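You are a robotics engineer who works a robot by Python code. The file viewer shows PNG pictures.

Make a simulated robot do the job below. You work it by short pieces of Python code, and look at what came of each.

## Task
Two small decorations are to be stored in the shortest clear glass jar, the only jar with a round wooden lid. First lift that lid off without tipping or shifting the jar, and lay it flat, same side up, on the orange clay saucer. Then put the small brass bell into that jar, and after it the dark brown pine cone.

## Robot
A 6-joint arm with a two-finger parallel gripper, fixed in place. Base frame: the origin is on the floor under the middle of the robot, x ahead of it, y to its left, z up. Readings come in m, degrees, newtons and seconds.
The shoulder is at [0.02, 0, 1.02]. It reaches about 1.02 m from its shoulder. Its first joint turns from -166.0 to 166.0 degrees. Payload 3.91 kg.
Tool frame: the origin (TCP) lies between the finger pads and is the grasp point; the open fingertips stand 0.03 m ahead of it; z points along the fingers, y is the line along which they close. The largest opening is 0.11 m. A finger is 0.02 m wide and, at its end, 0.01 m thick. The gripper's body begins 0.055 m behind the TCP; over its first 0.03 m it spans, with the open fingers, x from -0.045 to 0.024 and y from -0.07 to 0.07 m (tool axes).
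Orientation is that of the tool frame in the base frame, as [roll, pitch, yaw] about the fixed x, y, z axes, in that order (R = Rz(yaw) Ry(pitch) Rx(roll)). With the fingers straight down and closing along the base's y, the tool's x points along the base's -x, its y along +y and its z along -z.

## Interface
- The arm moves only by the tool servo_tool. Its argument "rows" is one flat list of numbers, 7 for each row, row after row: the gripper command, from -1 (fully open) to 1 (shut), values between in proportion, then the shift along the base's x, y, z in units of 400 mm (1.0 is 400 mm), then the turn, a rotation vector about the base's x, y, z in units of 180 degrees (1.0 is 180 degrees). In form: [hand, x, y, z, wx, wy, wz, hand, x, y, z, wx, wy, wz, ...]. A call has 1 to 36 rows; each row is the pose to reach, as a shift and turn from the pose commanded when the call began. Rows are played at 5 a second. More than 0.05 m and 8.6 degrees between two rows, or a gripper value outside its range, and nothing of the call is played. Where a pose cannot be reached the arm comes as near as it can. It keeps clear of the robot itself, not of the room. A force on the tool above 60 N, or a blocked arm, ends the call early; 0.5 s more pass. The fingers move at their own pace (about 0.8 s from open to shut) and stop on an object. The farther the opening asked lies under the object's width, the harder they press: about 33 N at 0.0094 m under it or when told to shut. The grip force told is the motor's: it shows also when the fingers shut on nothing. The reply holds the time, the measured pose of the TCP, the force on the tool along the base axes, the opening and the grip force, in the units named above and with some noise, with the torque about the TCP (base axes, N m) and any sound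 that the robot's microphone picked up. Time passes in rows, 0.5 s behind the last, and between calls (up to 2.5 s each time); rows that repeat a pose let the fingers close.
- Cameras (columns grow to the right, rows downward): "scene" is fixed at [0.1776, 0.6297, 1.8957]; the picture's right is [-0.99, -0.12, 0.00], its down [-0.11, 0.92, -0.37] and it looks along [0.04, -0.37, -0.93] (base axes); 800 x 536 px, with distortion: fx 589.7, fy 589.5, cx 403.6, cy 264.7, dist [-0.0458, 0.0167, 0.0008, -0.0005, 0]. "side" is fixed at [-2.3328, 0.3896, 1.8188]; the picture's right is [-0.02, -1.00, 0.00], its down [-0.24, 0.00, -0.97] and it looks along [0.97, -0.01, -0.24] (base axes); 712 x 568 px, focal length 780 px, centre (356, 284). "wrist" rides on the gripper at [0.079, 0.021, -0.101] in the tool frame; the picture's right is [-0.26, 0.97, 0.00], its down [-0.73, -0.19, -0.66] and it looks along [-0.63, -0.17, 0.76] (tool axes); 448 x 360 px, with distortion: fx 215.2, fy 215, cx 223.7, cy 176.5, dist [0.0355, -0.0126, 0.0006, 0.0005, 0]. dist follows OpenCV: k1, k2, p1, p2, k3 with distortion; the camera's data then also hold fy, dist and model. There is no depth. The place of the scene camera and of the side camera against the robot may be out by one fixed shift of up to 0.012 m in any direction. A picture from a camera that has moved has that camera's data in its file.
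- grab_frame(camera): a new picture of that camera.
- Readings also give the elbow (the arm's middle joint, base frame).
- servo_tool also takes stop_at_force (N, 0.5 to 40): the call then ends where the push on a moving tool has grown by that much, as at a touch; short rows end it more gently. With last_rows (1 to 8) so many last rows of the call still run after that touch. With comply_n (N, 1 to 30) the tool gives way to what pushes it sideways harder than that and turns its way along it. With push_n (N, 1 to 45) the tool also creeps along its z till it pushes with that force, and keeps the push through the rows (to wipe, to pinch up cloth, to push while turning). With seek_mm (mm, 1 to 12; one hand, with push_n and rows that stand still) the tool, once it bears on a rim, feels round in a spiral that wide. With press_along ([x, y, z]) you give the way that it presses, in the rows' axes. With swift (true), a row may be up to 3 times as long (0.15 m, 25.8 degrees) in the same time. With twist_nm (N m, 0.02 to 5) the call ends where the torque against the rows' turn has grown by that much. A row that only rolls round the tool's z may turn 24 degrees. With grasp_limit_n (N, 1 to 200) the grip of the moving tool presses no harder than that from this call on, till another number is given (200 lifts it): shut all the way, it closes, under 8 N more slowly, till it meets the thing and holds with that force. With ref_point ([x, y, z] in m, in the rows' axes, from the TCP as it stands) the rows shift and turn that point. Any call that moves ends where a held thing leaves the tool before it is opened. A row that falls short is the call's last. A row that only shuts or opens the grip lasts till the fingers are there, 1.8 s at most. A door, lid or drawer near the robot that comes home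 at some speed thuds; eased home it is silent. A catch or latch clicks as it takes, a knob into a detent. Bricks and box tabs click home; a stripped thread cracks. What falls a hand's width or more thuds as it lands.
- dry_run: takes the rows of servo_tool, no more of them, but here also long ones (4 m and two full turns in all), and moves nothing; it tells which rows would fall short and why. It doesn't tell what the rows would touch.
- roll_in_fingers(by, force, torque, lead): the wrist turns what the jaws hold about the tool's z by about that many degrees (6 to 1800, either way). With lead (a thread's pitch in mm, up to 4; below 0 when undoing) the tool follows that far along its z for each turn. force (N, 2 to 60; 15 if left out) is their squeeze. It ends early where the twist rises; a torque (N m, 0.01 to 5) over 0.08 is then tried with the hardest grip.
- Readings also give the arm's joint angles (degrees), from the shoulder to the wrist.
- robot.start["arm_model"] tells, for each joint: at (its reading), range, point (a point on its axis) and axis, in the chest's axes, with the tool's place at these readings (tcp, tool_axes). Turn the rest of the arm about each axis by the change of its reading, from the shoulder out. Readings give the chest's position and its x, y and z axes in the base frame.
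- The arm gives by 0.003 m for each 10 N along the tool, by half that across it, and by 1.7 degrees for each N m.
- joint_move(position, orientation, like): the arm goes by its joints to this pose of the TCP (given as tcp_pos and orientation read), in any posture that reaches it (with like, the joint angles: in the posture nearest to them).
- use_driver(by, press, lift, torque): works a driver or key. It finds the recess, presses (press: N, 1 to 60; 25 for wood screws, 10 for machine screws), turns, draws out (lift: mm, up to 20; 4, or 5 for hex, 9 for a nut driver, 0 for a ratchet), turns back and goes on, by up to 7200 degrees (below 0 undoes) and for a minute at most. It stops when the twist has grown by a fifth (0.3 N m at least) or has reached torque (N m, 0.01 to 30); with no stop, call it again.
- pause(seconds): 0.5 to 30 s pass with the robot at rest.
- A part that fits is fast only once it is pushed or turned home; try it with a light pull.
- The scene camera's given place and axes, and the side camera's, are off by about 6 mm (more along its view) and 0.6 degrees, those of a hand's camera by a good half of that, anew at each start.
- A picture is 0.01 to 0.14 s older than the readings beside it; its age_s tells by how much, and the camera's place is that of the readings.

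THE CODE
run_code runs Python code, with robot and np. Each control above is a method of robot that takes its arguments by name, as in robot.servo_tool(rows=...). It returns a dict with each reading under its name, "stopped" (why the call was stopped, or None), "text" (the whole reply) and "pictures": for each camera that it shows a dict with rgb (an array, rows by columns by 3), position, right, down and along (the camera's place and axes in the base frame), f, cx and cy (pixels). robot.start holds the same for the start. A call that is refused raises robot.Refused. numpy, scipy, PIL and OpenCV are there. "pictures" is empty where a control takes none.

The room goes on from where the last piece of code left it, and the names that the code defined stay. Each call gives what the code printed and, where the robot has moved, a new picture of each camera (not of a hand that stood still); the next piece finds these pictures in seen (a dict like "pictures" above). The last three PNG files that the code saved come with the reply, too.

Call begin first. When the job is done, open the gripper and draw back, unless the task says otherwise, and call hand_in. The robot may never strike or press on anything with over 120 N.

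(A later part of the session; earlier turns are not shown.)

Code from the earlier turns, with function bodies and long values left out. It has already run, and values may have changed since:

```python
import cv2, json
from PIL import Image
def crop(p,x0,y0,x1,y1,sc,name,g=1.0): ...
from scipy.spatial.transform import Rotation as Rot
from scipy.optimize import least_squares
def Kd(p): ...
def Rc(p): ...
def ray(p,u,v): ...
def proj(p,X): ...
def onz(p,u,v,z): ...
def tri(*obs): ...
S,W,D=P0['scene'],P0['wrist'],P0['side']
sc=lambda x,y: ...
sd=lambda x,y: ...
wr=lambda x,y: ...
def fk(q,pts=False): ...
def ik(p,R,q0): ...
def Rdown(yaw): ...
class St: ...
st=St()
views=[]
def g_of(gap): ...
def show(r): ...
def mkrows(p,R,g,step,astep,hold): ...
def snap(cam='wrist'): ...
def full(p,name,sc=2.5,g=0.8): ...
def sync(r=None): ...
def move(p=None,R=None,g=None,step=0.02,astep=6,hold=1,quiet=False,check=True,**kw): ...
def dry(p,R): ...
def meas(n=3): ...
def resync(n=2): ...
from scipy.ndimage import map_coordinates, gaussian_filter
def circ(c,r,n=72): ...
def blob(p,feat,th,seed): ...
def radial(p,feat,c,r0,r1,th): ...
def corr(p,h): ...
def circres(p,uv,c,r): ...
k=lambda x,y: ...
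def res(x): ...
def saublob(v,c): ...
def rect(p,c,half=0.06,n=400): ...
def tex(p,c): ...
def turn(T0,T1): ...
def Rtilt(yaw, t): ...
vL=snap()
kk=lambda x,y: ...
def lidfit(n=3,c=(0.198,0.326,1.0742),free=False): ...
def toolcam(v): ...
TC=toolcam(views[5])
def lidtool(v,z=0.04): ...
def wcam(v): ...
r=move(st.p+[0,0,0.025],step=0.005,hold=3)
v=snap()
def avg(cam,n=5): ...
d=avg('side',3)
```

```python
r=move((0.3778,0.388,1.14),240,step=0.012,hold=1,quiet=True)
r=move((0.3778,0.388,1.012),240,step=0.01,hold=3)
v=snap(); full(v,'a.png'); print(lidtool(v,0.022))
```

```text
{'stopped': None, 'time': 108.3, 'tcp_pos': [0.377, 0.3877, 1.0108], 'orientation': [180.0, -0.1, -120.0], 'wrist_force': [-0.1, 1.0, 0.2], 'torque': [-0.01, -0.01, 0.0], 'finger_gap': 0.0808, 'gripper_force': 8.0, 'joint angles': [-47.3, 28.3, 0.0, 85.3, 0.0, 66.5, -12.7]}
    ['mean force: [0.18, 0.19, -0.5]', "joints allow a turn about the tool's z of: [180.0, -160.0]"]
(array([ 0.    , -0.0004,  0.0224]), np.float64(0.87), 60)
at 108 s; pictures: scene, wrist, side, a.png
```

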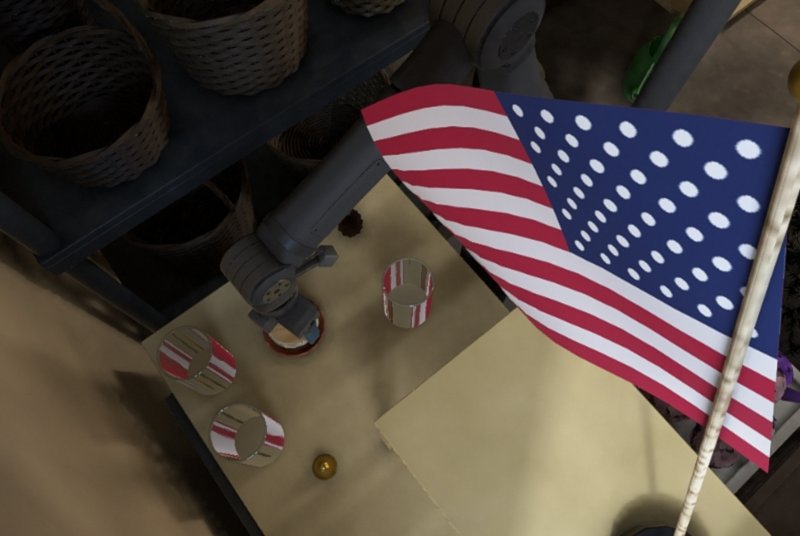

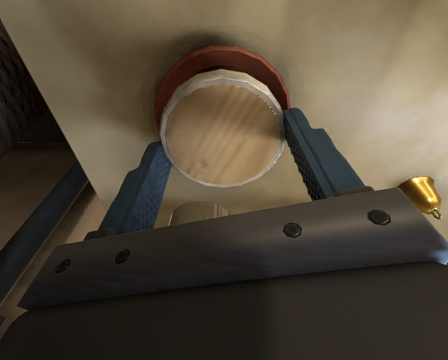

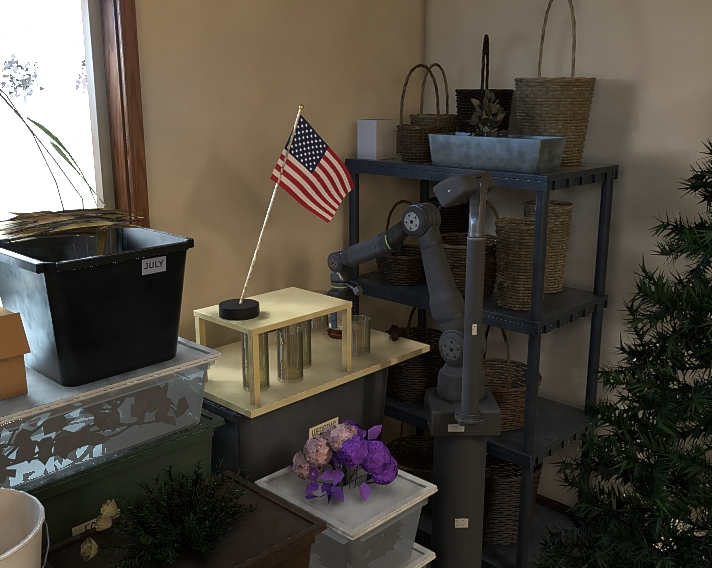

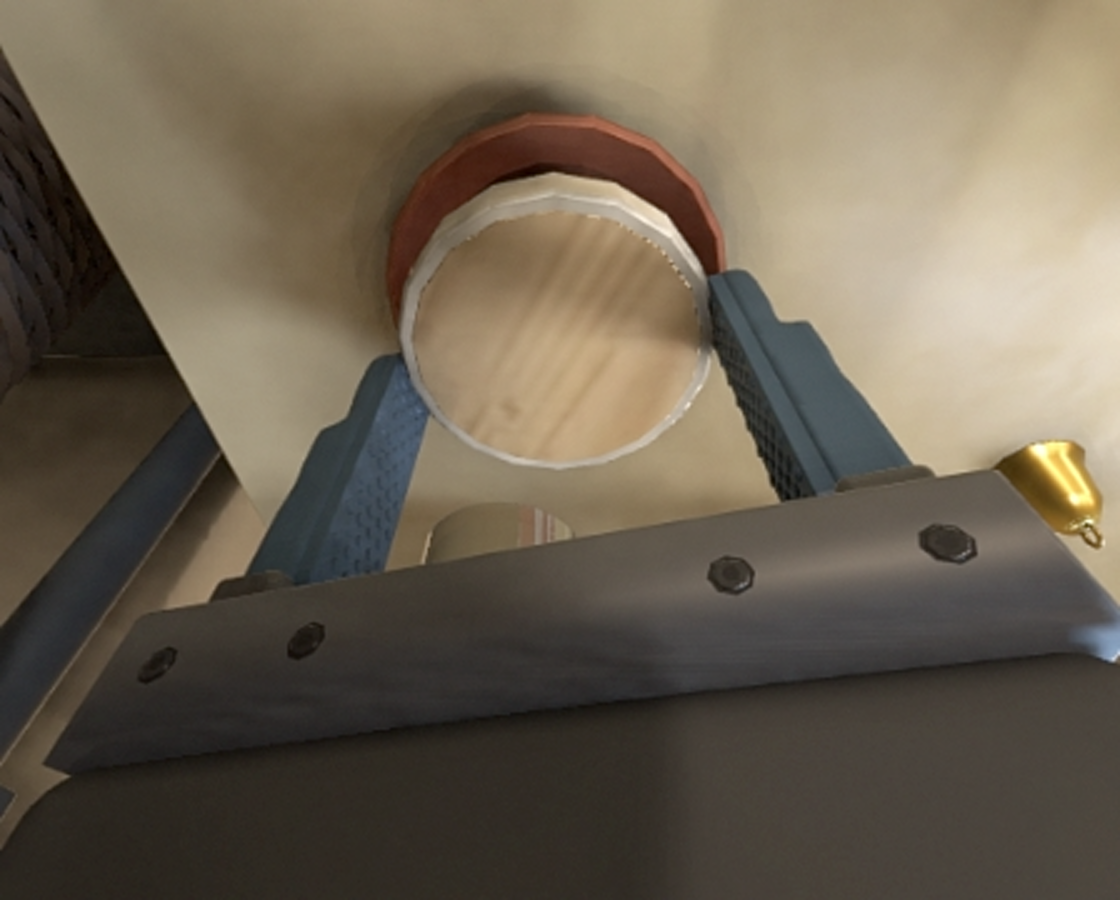

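```python
def sautool(v,z,fixz=False):
    im=v['rgb'].astype(float); f=(im[...,0]-im[...,1])/(im[...,0]+im[...,1]+10)
    out=[]
    for a in np.radians(np.linspace(-75,75,40)):
        rs=np.linspace(0.062,0.045,100)
        uv=proj(TC,np.c_[rs*np.cos(a),rs*np.sin(a),np.full(100,z)])
        ff=map_coordinates(f,[uv[:,1],uv[:,0]],order=1); j=np.where(ff>0.16)[0]
        if len(j) and j[0]>0: out.append(uv[j[0]])
    u=np.array(out)
    s1=least_squares(lambda a:circres(TC,u,a,0.0517),[0,0,z],loss='soft_l1')
    s2=least_squares(lambda a:circres(TC,u,[a[0],a[1],z],0.0517),[0,0],loss='soft_l1')
    print(s1.x,s1.fun.std().round(2),s2.x,s2.fun.std().round(2),len(u)); return s2.x
o=sautool(v,1.0108-0.9582)
for i in (10,11,13): sautool(views[i],views[i]['tcp'][2]-0.9582)
```

```text
[-0.0005 -0.0009  0.0531] 0.38 [-0.0005 -0.0008] 0.39 40
[-0.0005  0.0008  0.0438] 0.33 [-0.0004  0.0009] 0.35 40
[ 0.0002 -0.0008  0.0197] 0.41 [ 0.0003 -0.0007] 0.49 40
[ 0.     -0.      0.0907] 0.4 [0. 0.] 0.41 40
at 108 s; pictures: none, as the robot has not moved
```

```python
r=move(st.p+[0.001,0.0004,-0.016],step=0.003,hold=2)
v=snap(); o=sautool(v,r['tcp_pos'][2]-0.9582)
d=st.R@np.array([o[0]-0.0005,o[1],0]); print(d)
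if np.linalg.norm(d)>0.0006: r=move(st.p+np.clip(d,-0.002,0.002),step=0.001,hold=2,quiet=True)
r=move(st.p+[0,0,-0.017],step=0.0007,hold=1,stop_at_force=2.2)
r=robot.pause(seconds=1);show(r)
v=snap(); full(v,'a.png'); print(lidtool(v,0.022)); o=sautool(v,r['tcp_pos'][2]-0.9582)
```

```text
{'stopped': None, 'time': 110.2, 'tcp_pos': [0.3779, 0.3875, 0.9968], 'orientation': [180.0, 0.0, -120.0], 'wrist_force': [-0.3, -0.4, -0.4], 'torque': [-0.01, 0.01, 0.01], 'finger_gap': 0.0808, 'gripper_force': 7.8, 'joint angles': [-47.3, 29.4, 0.0, 86.2, 0.0, 64.4, -12.7]}
    ['mean force: [-0.2, 0.21, -1.03]', "joints allow a turn about the tool's z of: [180.0, -160.0]"]
[-0.0001 -0.0003  0.0379] 0.42 [-0.0001 -0.0004] 0.43 40
[ 0.0006  0.0004 -0.    ]
{'stopped': "stopped in row 8: the force on the tool changed by as much as was asked; the commanded pose now lies on the row's line, as far along as the tool got", 'time': 113.0, 'tcp_pos': [0.3793, 0.3892, 0.9928], 'orientation': [180.0, -0.1, -120.0], 'wrist_force': [-0.2, 0.1, -0.6], 'torque': [0.03, -0.02, -0.01], 'finger_gap': 0.0808, 'gripper_force': 7.8, 'joint angles': [-47.3, 29.7, 0.0, 86.1, 0.0, 64.2, -12.8]}
    ["joints allow a turn about the tool's z of: [180.0, -160.0]", "stopped in row 8: the force on the tool changed by as much as was asked; the commanded pose now lies on the row's line, as far along as the tool got"]
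{'stopped': None, 'time': 114.0, 'tcp_pos': [0.3793, 0.3892, 0.9928], 'orientation': [179.9, -0.1, -120.0], 'wrist_force': [-0.1, -0.4, -0.2], 'torque': [0.0, 0.04, -0.01], 'finger_gap': 0.0808, 'gripper_force': 8.1, 'joint angles': [-47.3, 29.7, 0.0, 86.1, 0.0, 64.2, -12.8]}
    ['mean force: [-0.38, 0.09, -0.17]']
(array([ 0.0002, -0.0003,  0.0222]), np.float64(0.92), 60)
[0.0009 0.0001 0.0356] 0.46 [0.001  0.0002] 0.51 40
at 114 s; pictures: scene, wrist, side, a.png
```

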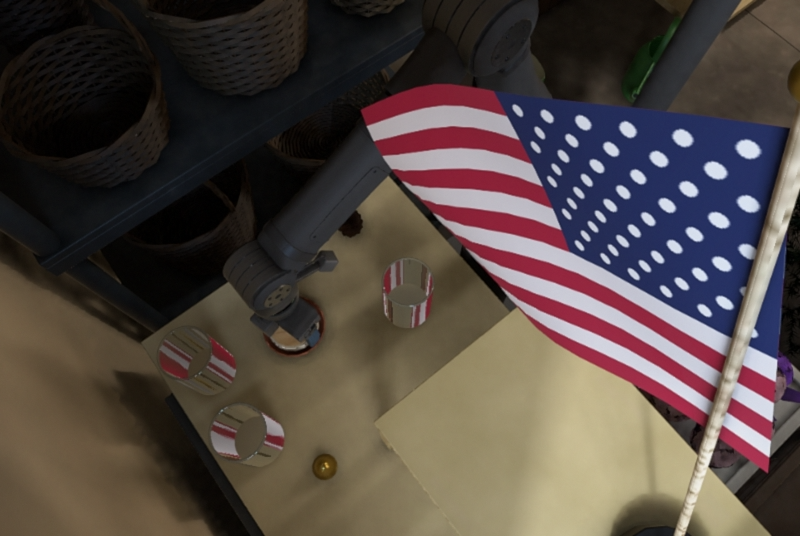

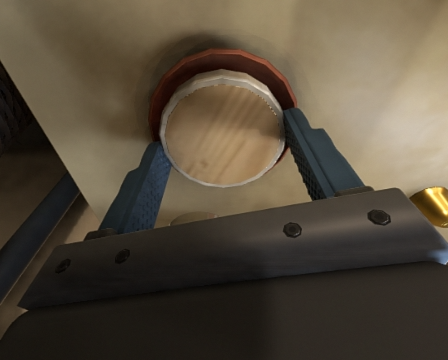

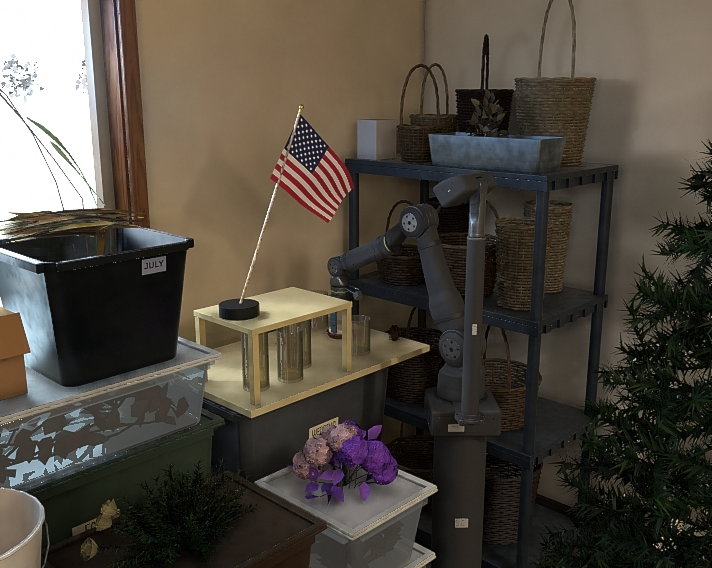

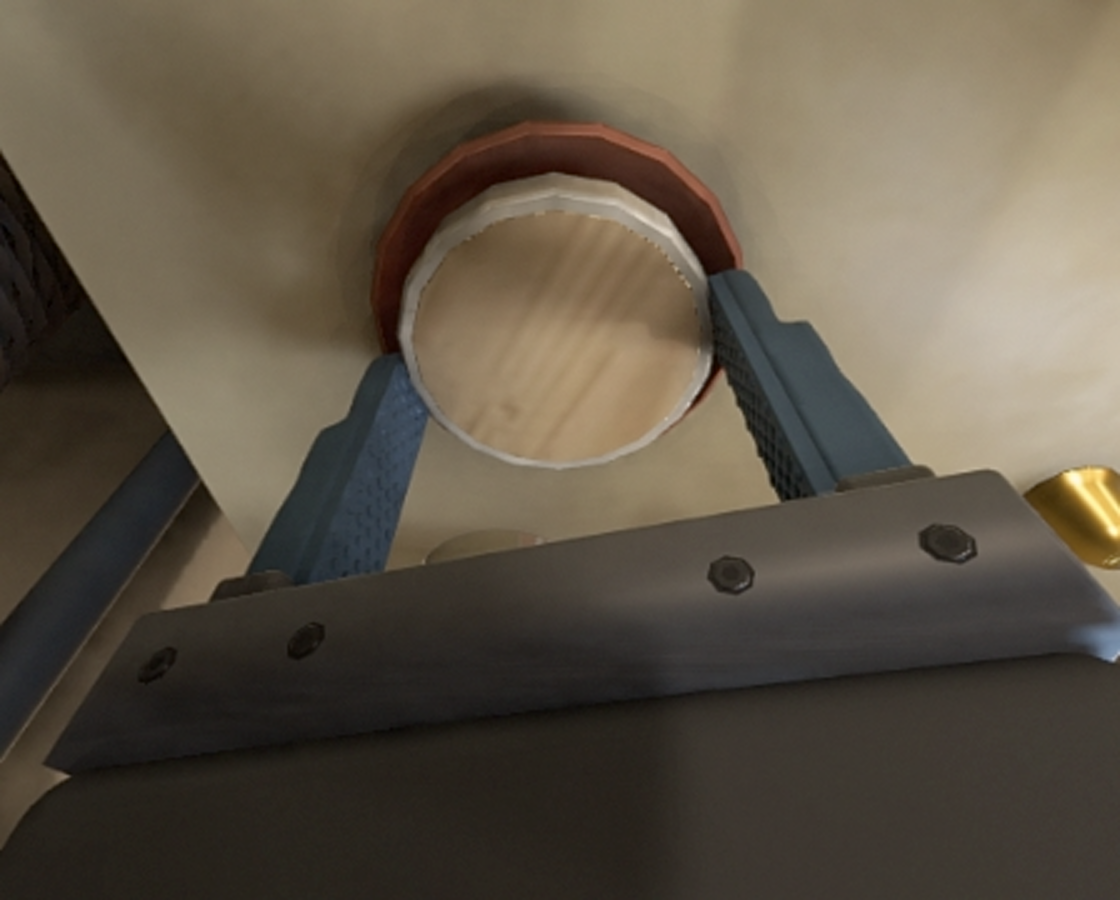

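```python
r=move(st.p+[-0.0003,-0.0003,-0.012],step=0.0006,hold=1,stop_at_force=3.0)
r=robot.pause(seconds=1);show(r)
v=snap(); full(v,'a.png'); print(lidtool(v,0.022)); o=sautool(v,r['tcp_pos'][2]-0.9582)
```

```text
{'stopped': "stopped in row 8: the force on the tool changed by as much as was asked; the commanded pose now lies on the row's line, as far along as the tool got", 'time': 116.1, 'tcp_pos': [0.3786, 0.3873, 0.9925], 'orientation': [180.0, -0.1, -120.0], 'wrist_force': [0.4, -0.3, 0.1], 'torque': [-0.03, 0.01, 0.0], 'finger_gap': 0.0804, 'gripper_force': 8.3, 'joint angles': [-47.3, 29.7, 0.0, 86.3, 0.0, 64.1, -12.7]}
    ["joints allow a turn about the tool's z of: [180.0, -160.0]", "stopped in row 8: the force on the tool changed by as much as was asked; the commanded pose now lies on the row's line, as far along as the tool got"]
{'stopped': None, 'time': 117.1, 'tcp_pos': [0.3786, 0.3873, 0.9925], 'orientation': [179.9, -0.1, -120.0], 'wrist_force': [-1.2, 0.3, 0.1], 'torque': [0.02, 0.04, -0.02], 'finger_gap': 0.0804, 'gripper_force': 8.7, 'joint angles': [-47.3, 29.7, 0.0, 86.2, 0.0, 64.1, -12.7]}
    ['mean force: [-0.26, 0.13, -0.3]']
(array([ 0.0004, -0.0003,  0.0216]), np.float64(0.88), 60)
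[ 0.0007 -0.0004  0.0346] 0.41 [ 0.0007 -0.0004] 0.42 40
at 117 s; pictures: scene, wrist, side, a.png
```

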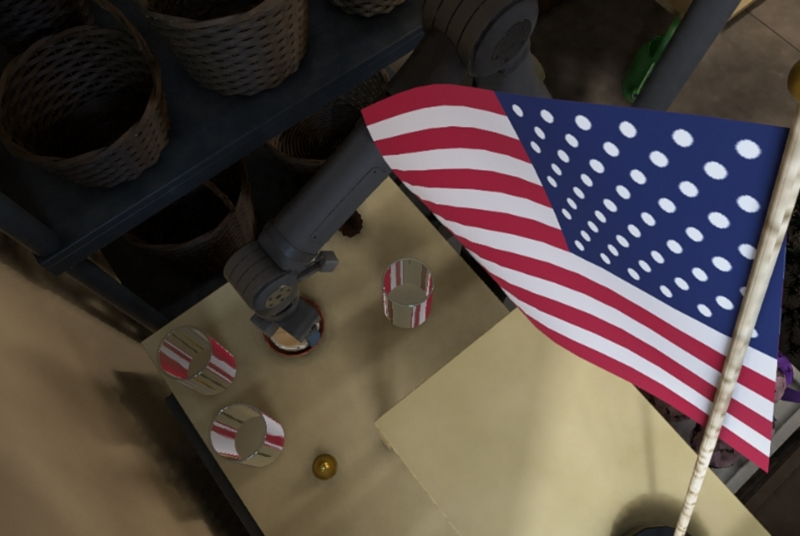

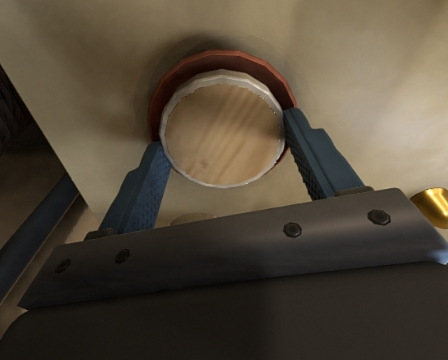

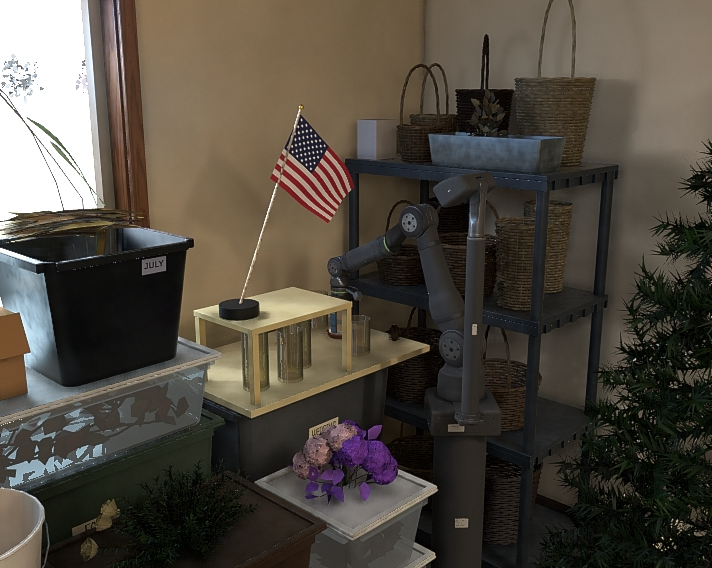

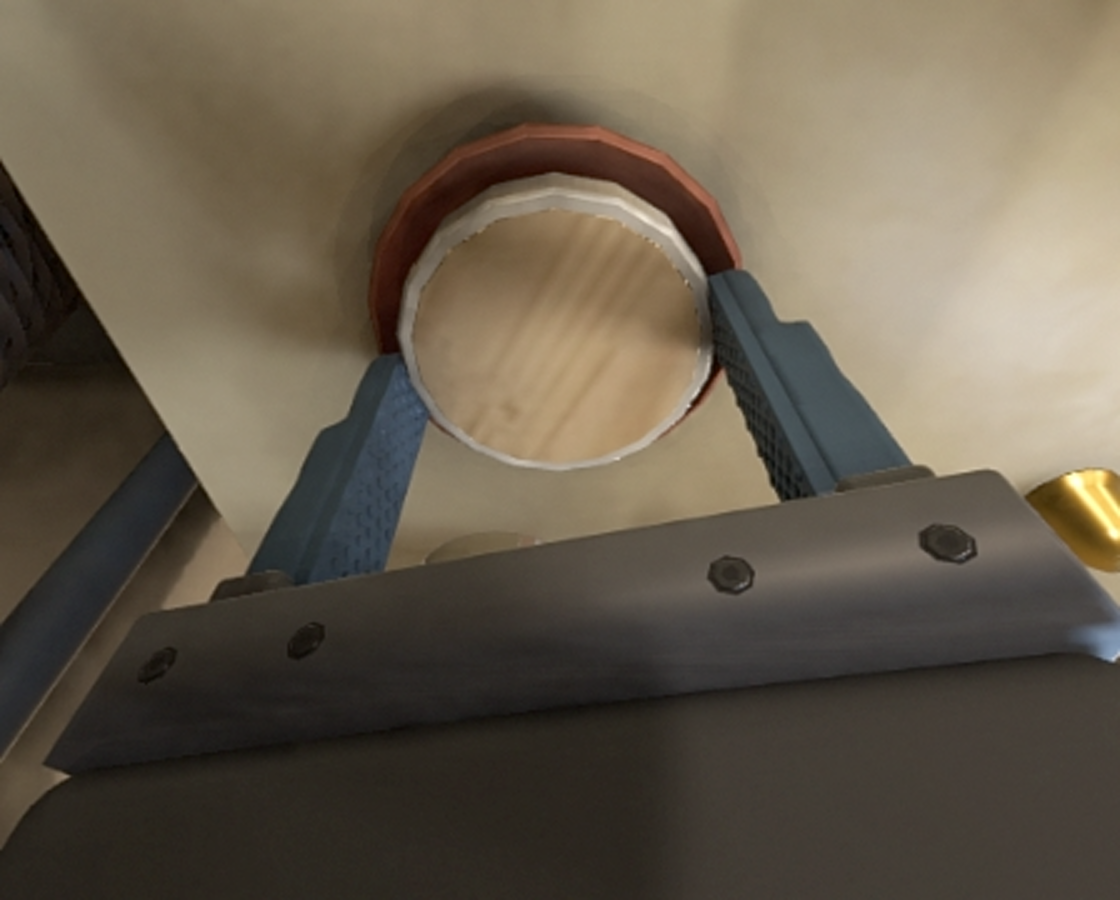

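```python
r=move(g=g_of(0.088),hold=6)
v=snap(); full(v,'a.png'); print(lidtool(v,0.025)); o=sautool(v,r['tcp_pos'][2]-0.9582)
```

```text
{'stopped': None, 'time': 119.0, 'tcp_pos': [0.3786, 0.3873, 0.9925], 'orientation': [179.9, -0.1, -120.0], 'wrist_force': [-0.3, -0.1, -0.6], 'torque': [0.02, 0.02, 0.05], 'finger_gap': 0.0877, 'gripper_force': 0.1, 'joint angles': [-47.3, 29.7, 0.0, 86.2, 0.0, 64.1, -12.7]}
    ['mean force: [0.08, 0.12, 0.12]', "joints allow a turn about the tool's z of: [180.0, -160.0]"]
(array([ 0.0006, -0.0003,  0.0215]), np.float64(0.52), 60)
[ 0.0007 -0.0004  0.0346] 0.47 [ 0.0007 -0.0004] 0.47 40
at 119 s; pictures: scene, wrist, side, a.png
```

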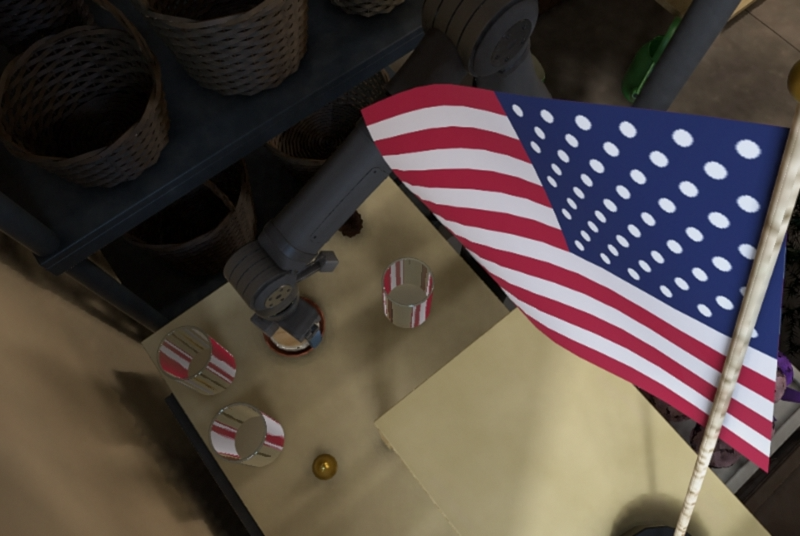

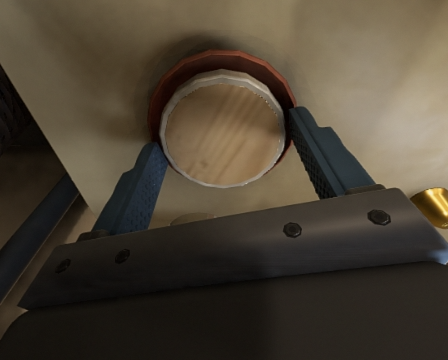

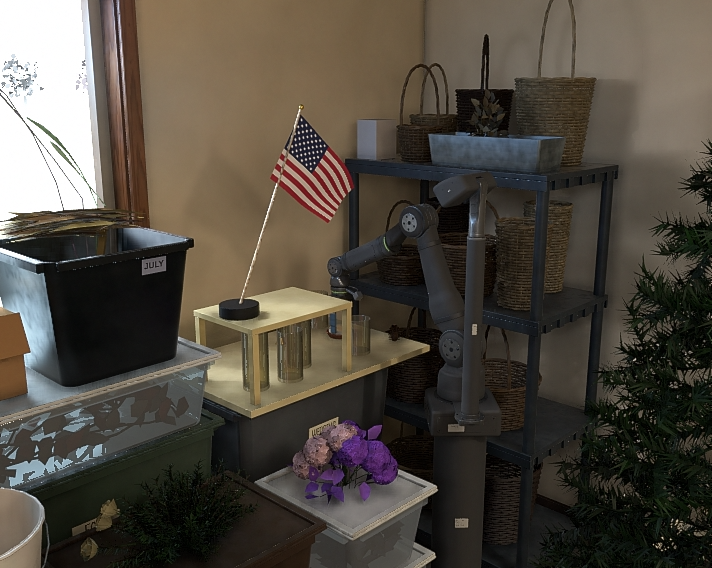

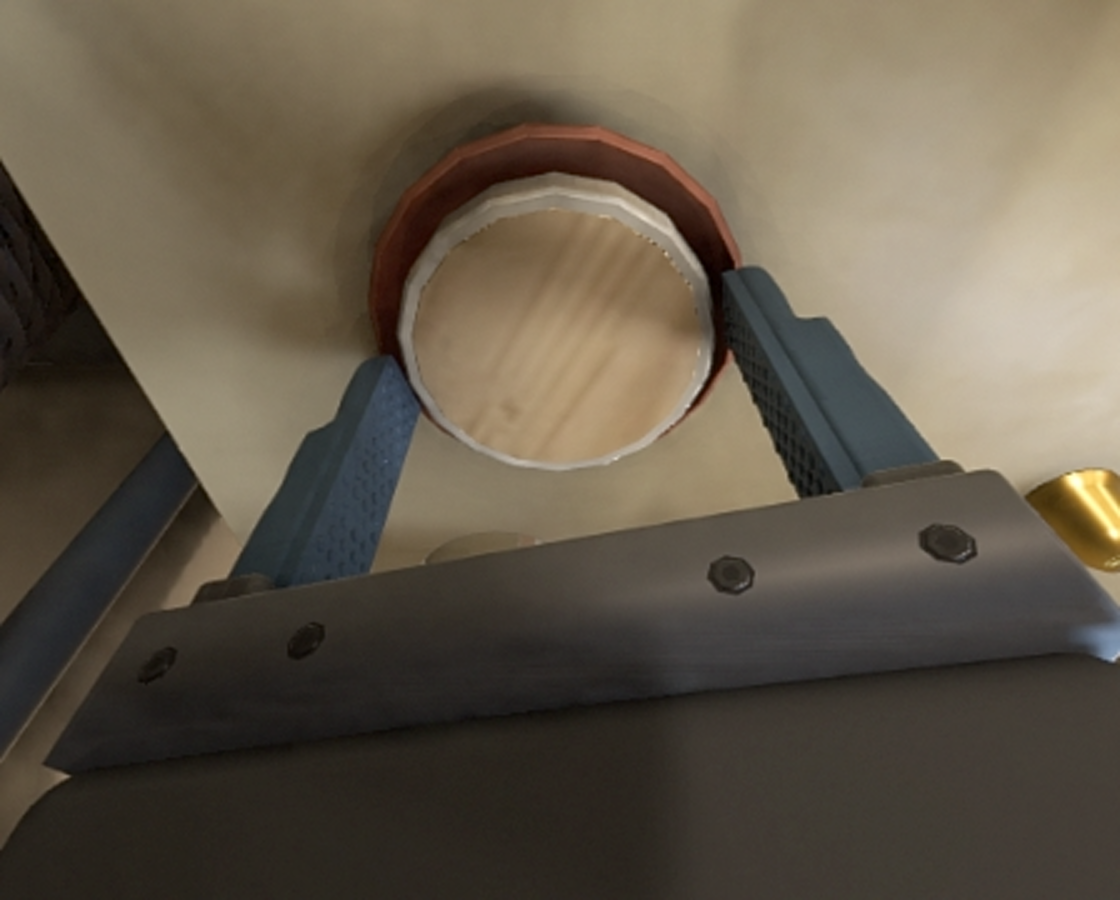

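```python
r=move(st.p+[0,0,0.02],step=0.003,hold=1,quiet=True)
r=move((0.36,0.40,1.15),240,step=0.015,hold=1,quiet=True)
r=move((0.31,0.50,1.15),270,g=-1,hold=3); v=snap(); full(v,'a.png'); vB1=v
# finger outline on the tool plane x=+0.01
ys=np.linspace(-0.09,0.09,1080); zs=np.linspace(0.04,-0.07,660); Y,Z=np.meshgrid(ys,zs)
uv=proj(TC,np.c_[np.full(Y.size,0.01),Y.ravel(),Z.ravel()]).reshape(*Y.shape,2).astype(np.float32)
outs=[]
for v_ in (views[6],views[13]):
    im=cv2.remap(v_['rgb'],uv[...,0],uv[...,1],cv2.INTER_CUBIC); im=(255*(im/255.)**0.7).astype(np.uint8)
    for y in range(0,1080,60): cv2.line(im,(y,0),(y,659),(255,255,0) if y==540 else (90,200,90),1)
    for z in range(0,660,60): cv2.line(im,(0,z),(1079,z),(255,255,0) if z==240 else (90,200,90),1)
    outs.append(im)
Image.fromarray(np.vstack(outs)).save('b.png')
```

```text
{'stopped': None, 'time': 126.1, 'tcp_pos': [0.3103, 0.501, 1.1508], 'orientation': [179.8, 0.2, -89.9], 'wrist_force': [-0.5, 0.0, 1.0], 'torque': [0.0, -0.02, 0.01], 'finger_gap': 0.1095, 'gripper_force': 0.1, 'joint angles': [-59.9, 29.5, 0.0, 62.6, 0.2, 88.0, -30.2]}
    ['mean force: [0.16, 0.17, -0.06]', "joints allow a turn about the tool's z of: [200.0, -140.0]"]
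at 126 s; pictures: scene, wrist, side, a.png, b.png
```

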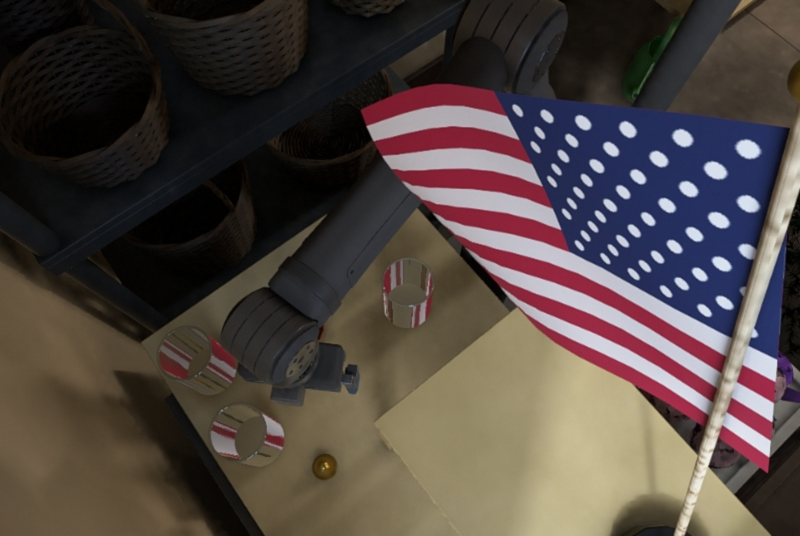

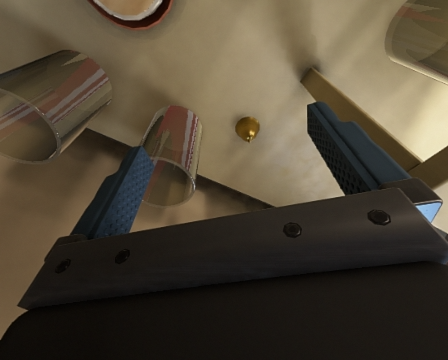

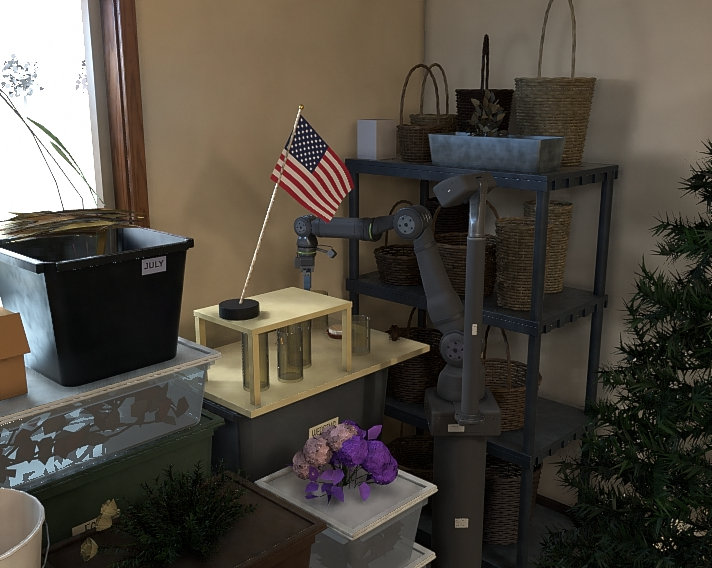

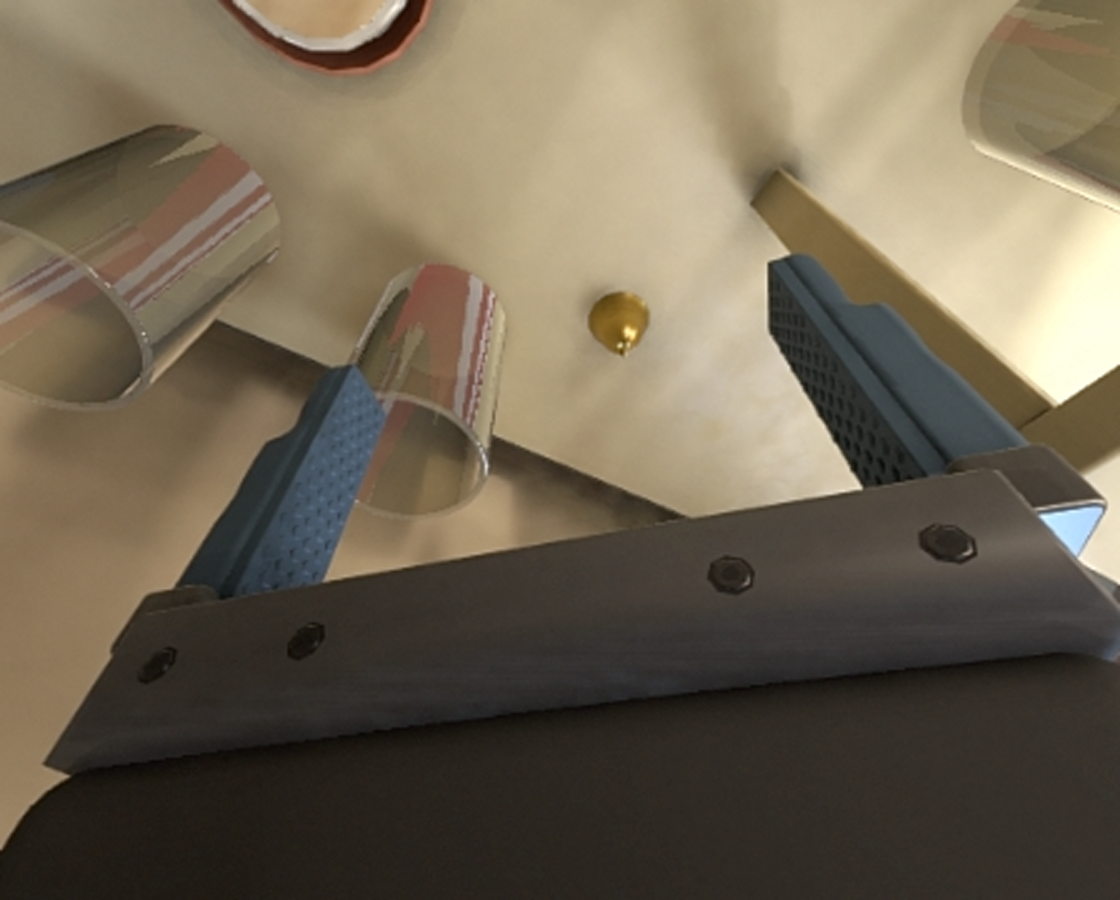

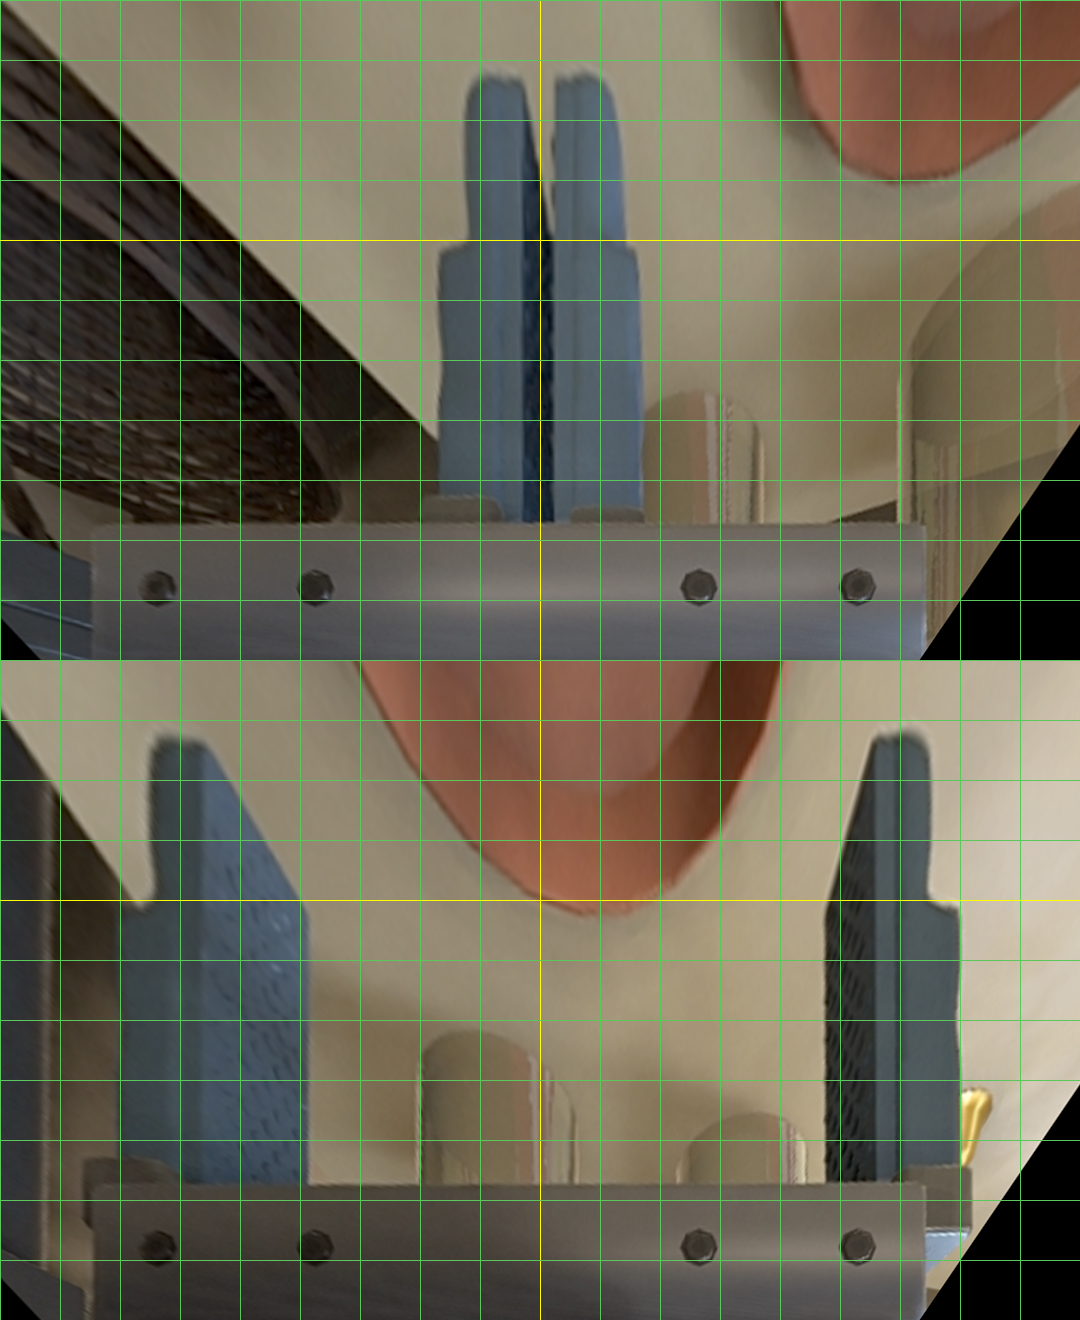

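```python
def camadj(p,h):
    q=dict(p); q['position']=p['position']+h[:3]; dR=Rot.from_rotvec(h[3:]).as_matrix()
    for k_ in('right','down','along'): q[k_]=dR@p[k_]
    return q
Xs=np.array([(0.198,0.3261,1.0742),(0.3783,0.3881,0.958),(0.3354,0.4678,0.958),(0.2655,0.0764,0.939)])
Us=np.array([sc(835,353)[1:],sc(493,498)[1:],(310.9,377.6),sc(770,40)[1:]])
so=least_squares(lambda h:np.r_[((proj(camadj(S,h),Xs)-Us)/0.7).ravel(),h[:3]/0.008,h[3:]/np.radians(0.5)],np.zeros(6),x_scale=0.001);print(so.x,so.fun.round(1))
HS=so.x; S2=camadj(S,HS)
p=wcam(vB1)
rb=np.array([k(*a) for a in [(385,395),(420,397),(455,415),(480,445),(487,470),(475,497),(450,512),(415,518),(380,513),(357,503)]])
rs_=np.array([sc(*a)[1:] for a in [(325,730),(375,742),(403,775),(410,820),(398,865),(370,893),(325,903),(280,893),(250,862),(240,820),(250,775),(282,742)]])
so=least_squares(lambda a:np.r_[circres(p,rb,a[:3],a[3]),circres(S2,rs_,a[:3],a[3])],[0.4,0.577,1.09,0.042]);print('jarB',so.x,so.fun.std()); JB=so.x
print('riser corner',[onz(S2,*sc(735,790)[1:],z) for z in (1.15,1.16,1.17)])
print('leg foot',onz(p,*k(781,168),0.939),onz(p,*k(752,204),0.939))
print('bell base',onz(S2,*sc(584,921)[1:],0.942),onz(p,*k(619,319),0.942))
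print('bell loop',tri((p,*k(623,355)),(wcam(vL),*(np.array([55,125])+(np.array([380,545])+.5)/14-.5)),(wcam(views[7]),*k(1024,134))))
print('leg top',tri((p,*k(1056,405)),(S2,*sc(745,800)[1:])))
```

```text
[-0.0057 -0.0026 -0.0064  0.0009  0.0024 -0.0065] [ 0.3  0.4 -0.6  0.   0.4 -0.7 -0.   0.3 -0.7 -0.3 -0.8  0.1  0.3 -0.7]
jarB [0.4009 0.5714 1.0728 0.0384] 0.7167832947969182
riser corner [array([0.215 , 0.5472, 1.15  ]), array([0.2144, 0.5483, 1.16  ]), array([0.2139, 0.5493, 1.17  ])]
leg foot [0.1951 0.5349 0.939 ] [0.2103 0.5497 0.939 ]
bell base [0.2949 0.5984 0.942 ] [0.2942 0.5984 0.942 ]
bell loop (array([0.2951, 0.6019, 0.9791]), [0.0007, 0.0006, 0.0011])
leg top (array([0.2021, 0.5428, 1.1456]), [0.0114, 0.0114])
at 126 s; pictures: none, as the robot has not moved
```

```python
def hand_pts(gap):
    P=[]
    def box(x0,x1,y0,y1,z0,z1):
        g=np.meshgrid(np.linspace(x0,x1,6),np.linspace(y0,y1,12),np.linspace(z0,z1,4)); P.append(np.c_[g[0].ravel(),g[1].ravel(),g[2].ravel()])
    box(-0.024,0.024,-0.07,0.07,-0.11,-0.055); box(-0.048,0,-0.025,0.025,-0.11,-0.055)
    box(0.062,0.102,0.003,0.043,-0.125,-0.085)
    for sg in(1,-1): box(-0.012,0.012,sg*gap/2,sg*(gap/2+0.017),-0.055,0.03)
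    return np.vstack(P)
def clear(p,yaw,gap):
    X=hand_pts(gap)@Rdown(yaw).T+p
    dj=np.hypot(np.maximum(np.hypot(X[:,0]-JB[0],X[:,1]-JB[1])-0.041,0),np.maximum(X[:,2]-1.075,0)).min()
    c=np.array([0.2144,0.5483]); e1=np.array([0.752,-0.659]); e2=np.array([0.659,0.752])
    dr=np.sqrt(np.maximum((X[:,:2]-c)@e1,0)**2+np.maximum((X[:,:2]-c)@e2,0)**2+np.maximum(X[:,2]-1.165,0)**2).min()
    return round(dj,3),round(dr,3)
for yaw in list(range(120,200,10))+list(range(270,340,10)): print(yaw,clear(np.array([0.2946,0.599,0.985]),yaw,0.05))
```

```text
120 (np.float64(0.013), np.float64(0.025))
130 (np.float64(0.016), np.float64(0.024))
140 (np.float64(0.015), np.float64(0.021))
150 (np.float64(0.017), np.float64(0.025))
160 (np.float64(0.02), np.float64(0.034))
170 (np.float64(0.02), np.float64(0.041))
180 (np.float64(0.017), np.float64(0.026))
190 (np.float64(0.015), np.float64(0.013))
270 (np.float64(0.0), np.float64(0.027))
280 (np.float64(0.0), np.float64(0.021))
290 (np.float64(0.002), np.float64(0.023))
300 (np.float64(0.013), np.float64(0.025))
310 (np.float64(0.025), np.float64(0.024))
320 (np.float64(0.009), np.float64(0.021))
330 (np.float64(0.0), np.float64(0.025))
at 126 s; pictures: none, as the robot has not moved
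```

```python
r=move(g=g_of(0.052),hold=4,quiet=True,grasp_limit_n=200)
r=move((0.31,0.51,1.135),165,quiet=True)
r=move((0.2946,0.599,1.125),165,step=0.012,hold=2); vB2=snap(); full(vB2,'a.png')
r=move((0.2946,0.599,1.06),165,step=0.005,hold=2,stop_at_force=4); vB3=snap(); full(vB3,'b.png'); crop(vB3,180,40,270,130,10,'c.png',0.8)
```

```text
{'stopped': None, 'time': 135.1, 'tcp_pos': [0.2941, 0.6, 1.125], 'orientation': [179.8, 0.2, 165.1], 'wrist_force': [0.5, 0.2, -0.9], 'torque': [-0.02, 0.01, -0.01], 'finger_gap': 0.0525, 'gripper_force': 0.1, 'joint angles': [-65.4, 41.8, 0.0, 47.1, -0.1, 90.7, 80.3]}
    ['mean force: [-0.39, -0.18, -0.17]', "joints allow a turn about the tool's z of: [90.0, -250.0]"]
{'stopped': None, 'time': 139.1, 'tcp_pos': [0.2946, 0.6009, 1.0604], 'orientation': [179.8, 0.2, 165.1], 'wrist_force': [-0.9, -0.2, 0.0], 'torque': [0.01, 0.0, 0.03], 'finger_gap': 0.0525, 'gripper_force': 0.1, 'joint angles': [-65.4, 43.2, 0.0, 54.1, -0.1, 82.3, 80.4]}
    ['mean force: [0.07, -0.18, -0.11]', "joints allow a turn about the tool's z of: [90.0, -250.0]"]
at 139 s; pictures: scene, wrist, side, a.png, b.png, c.png
```

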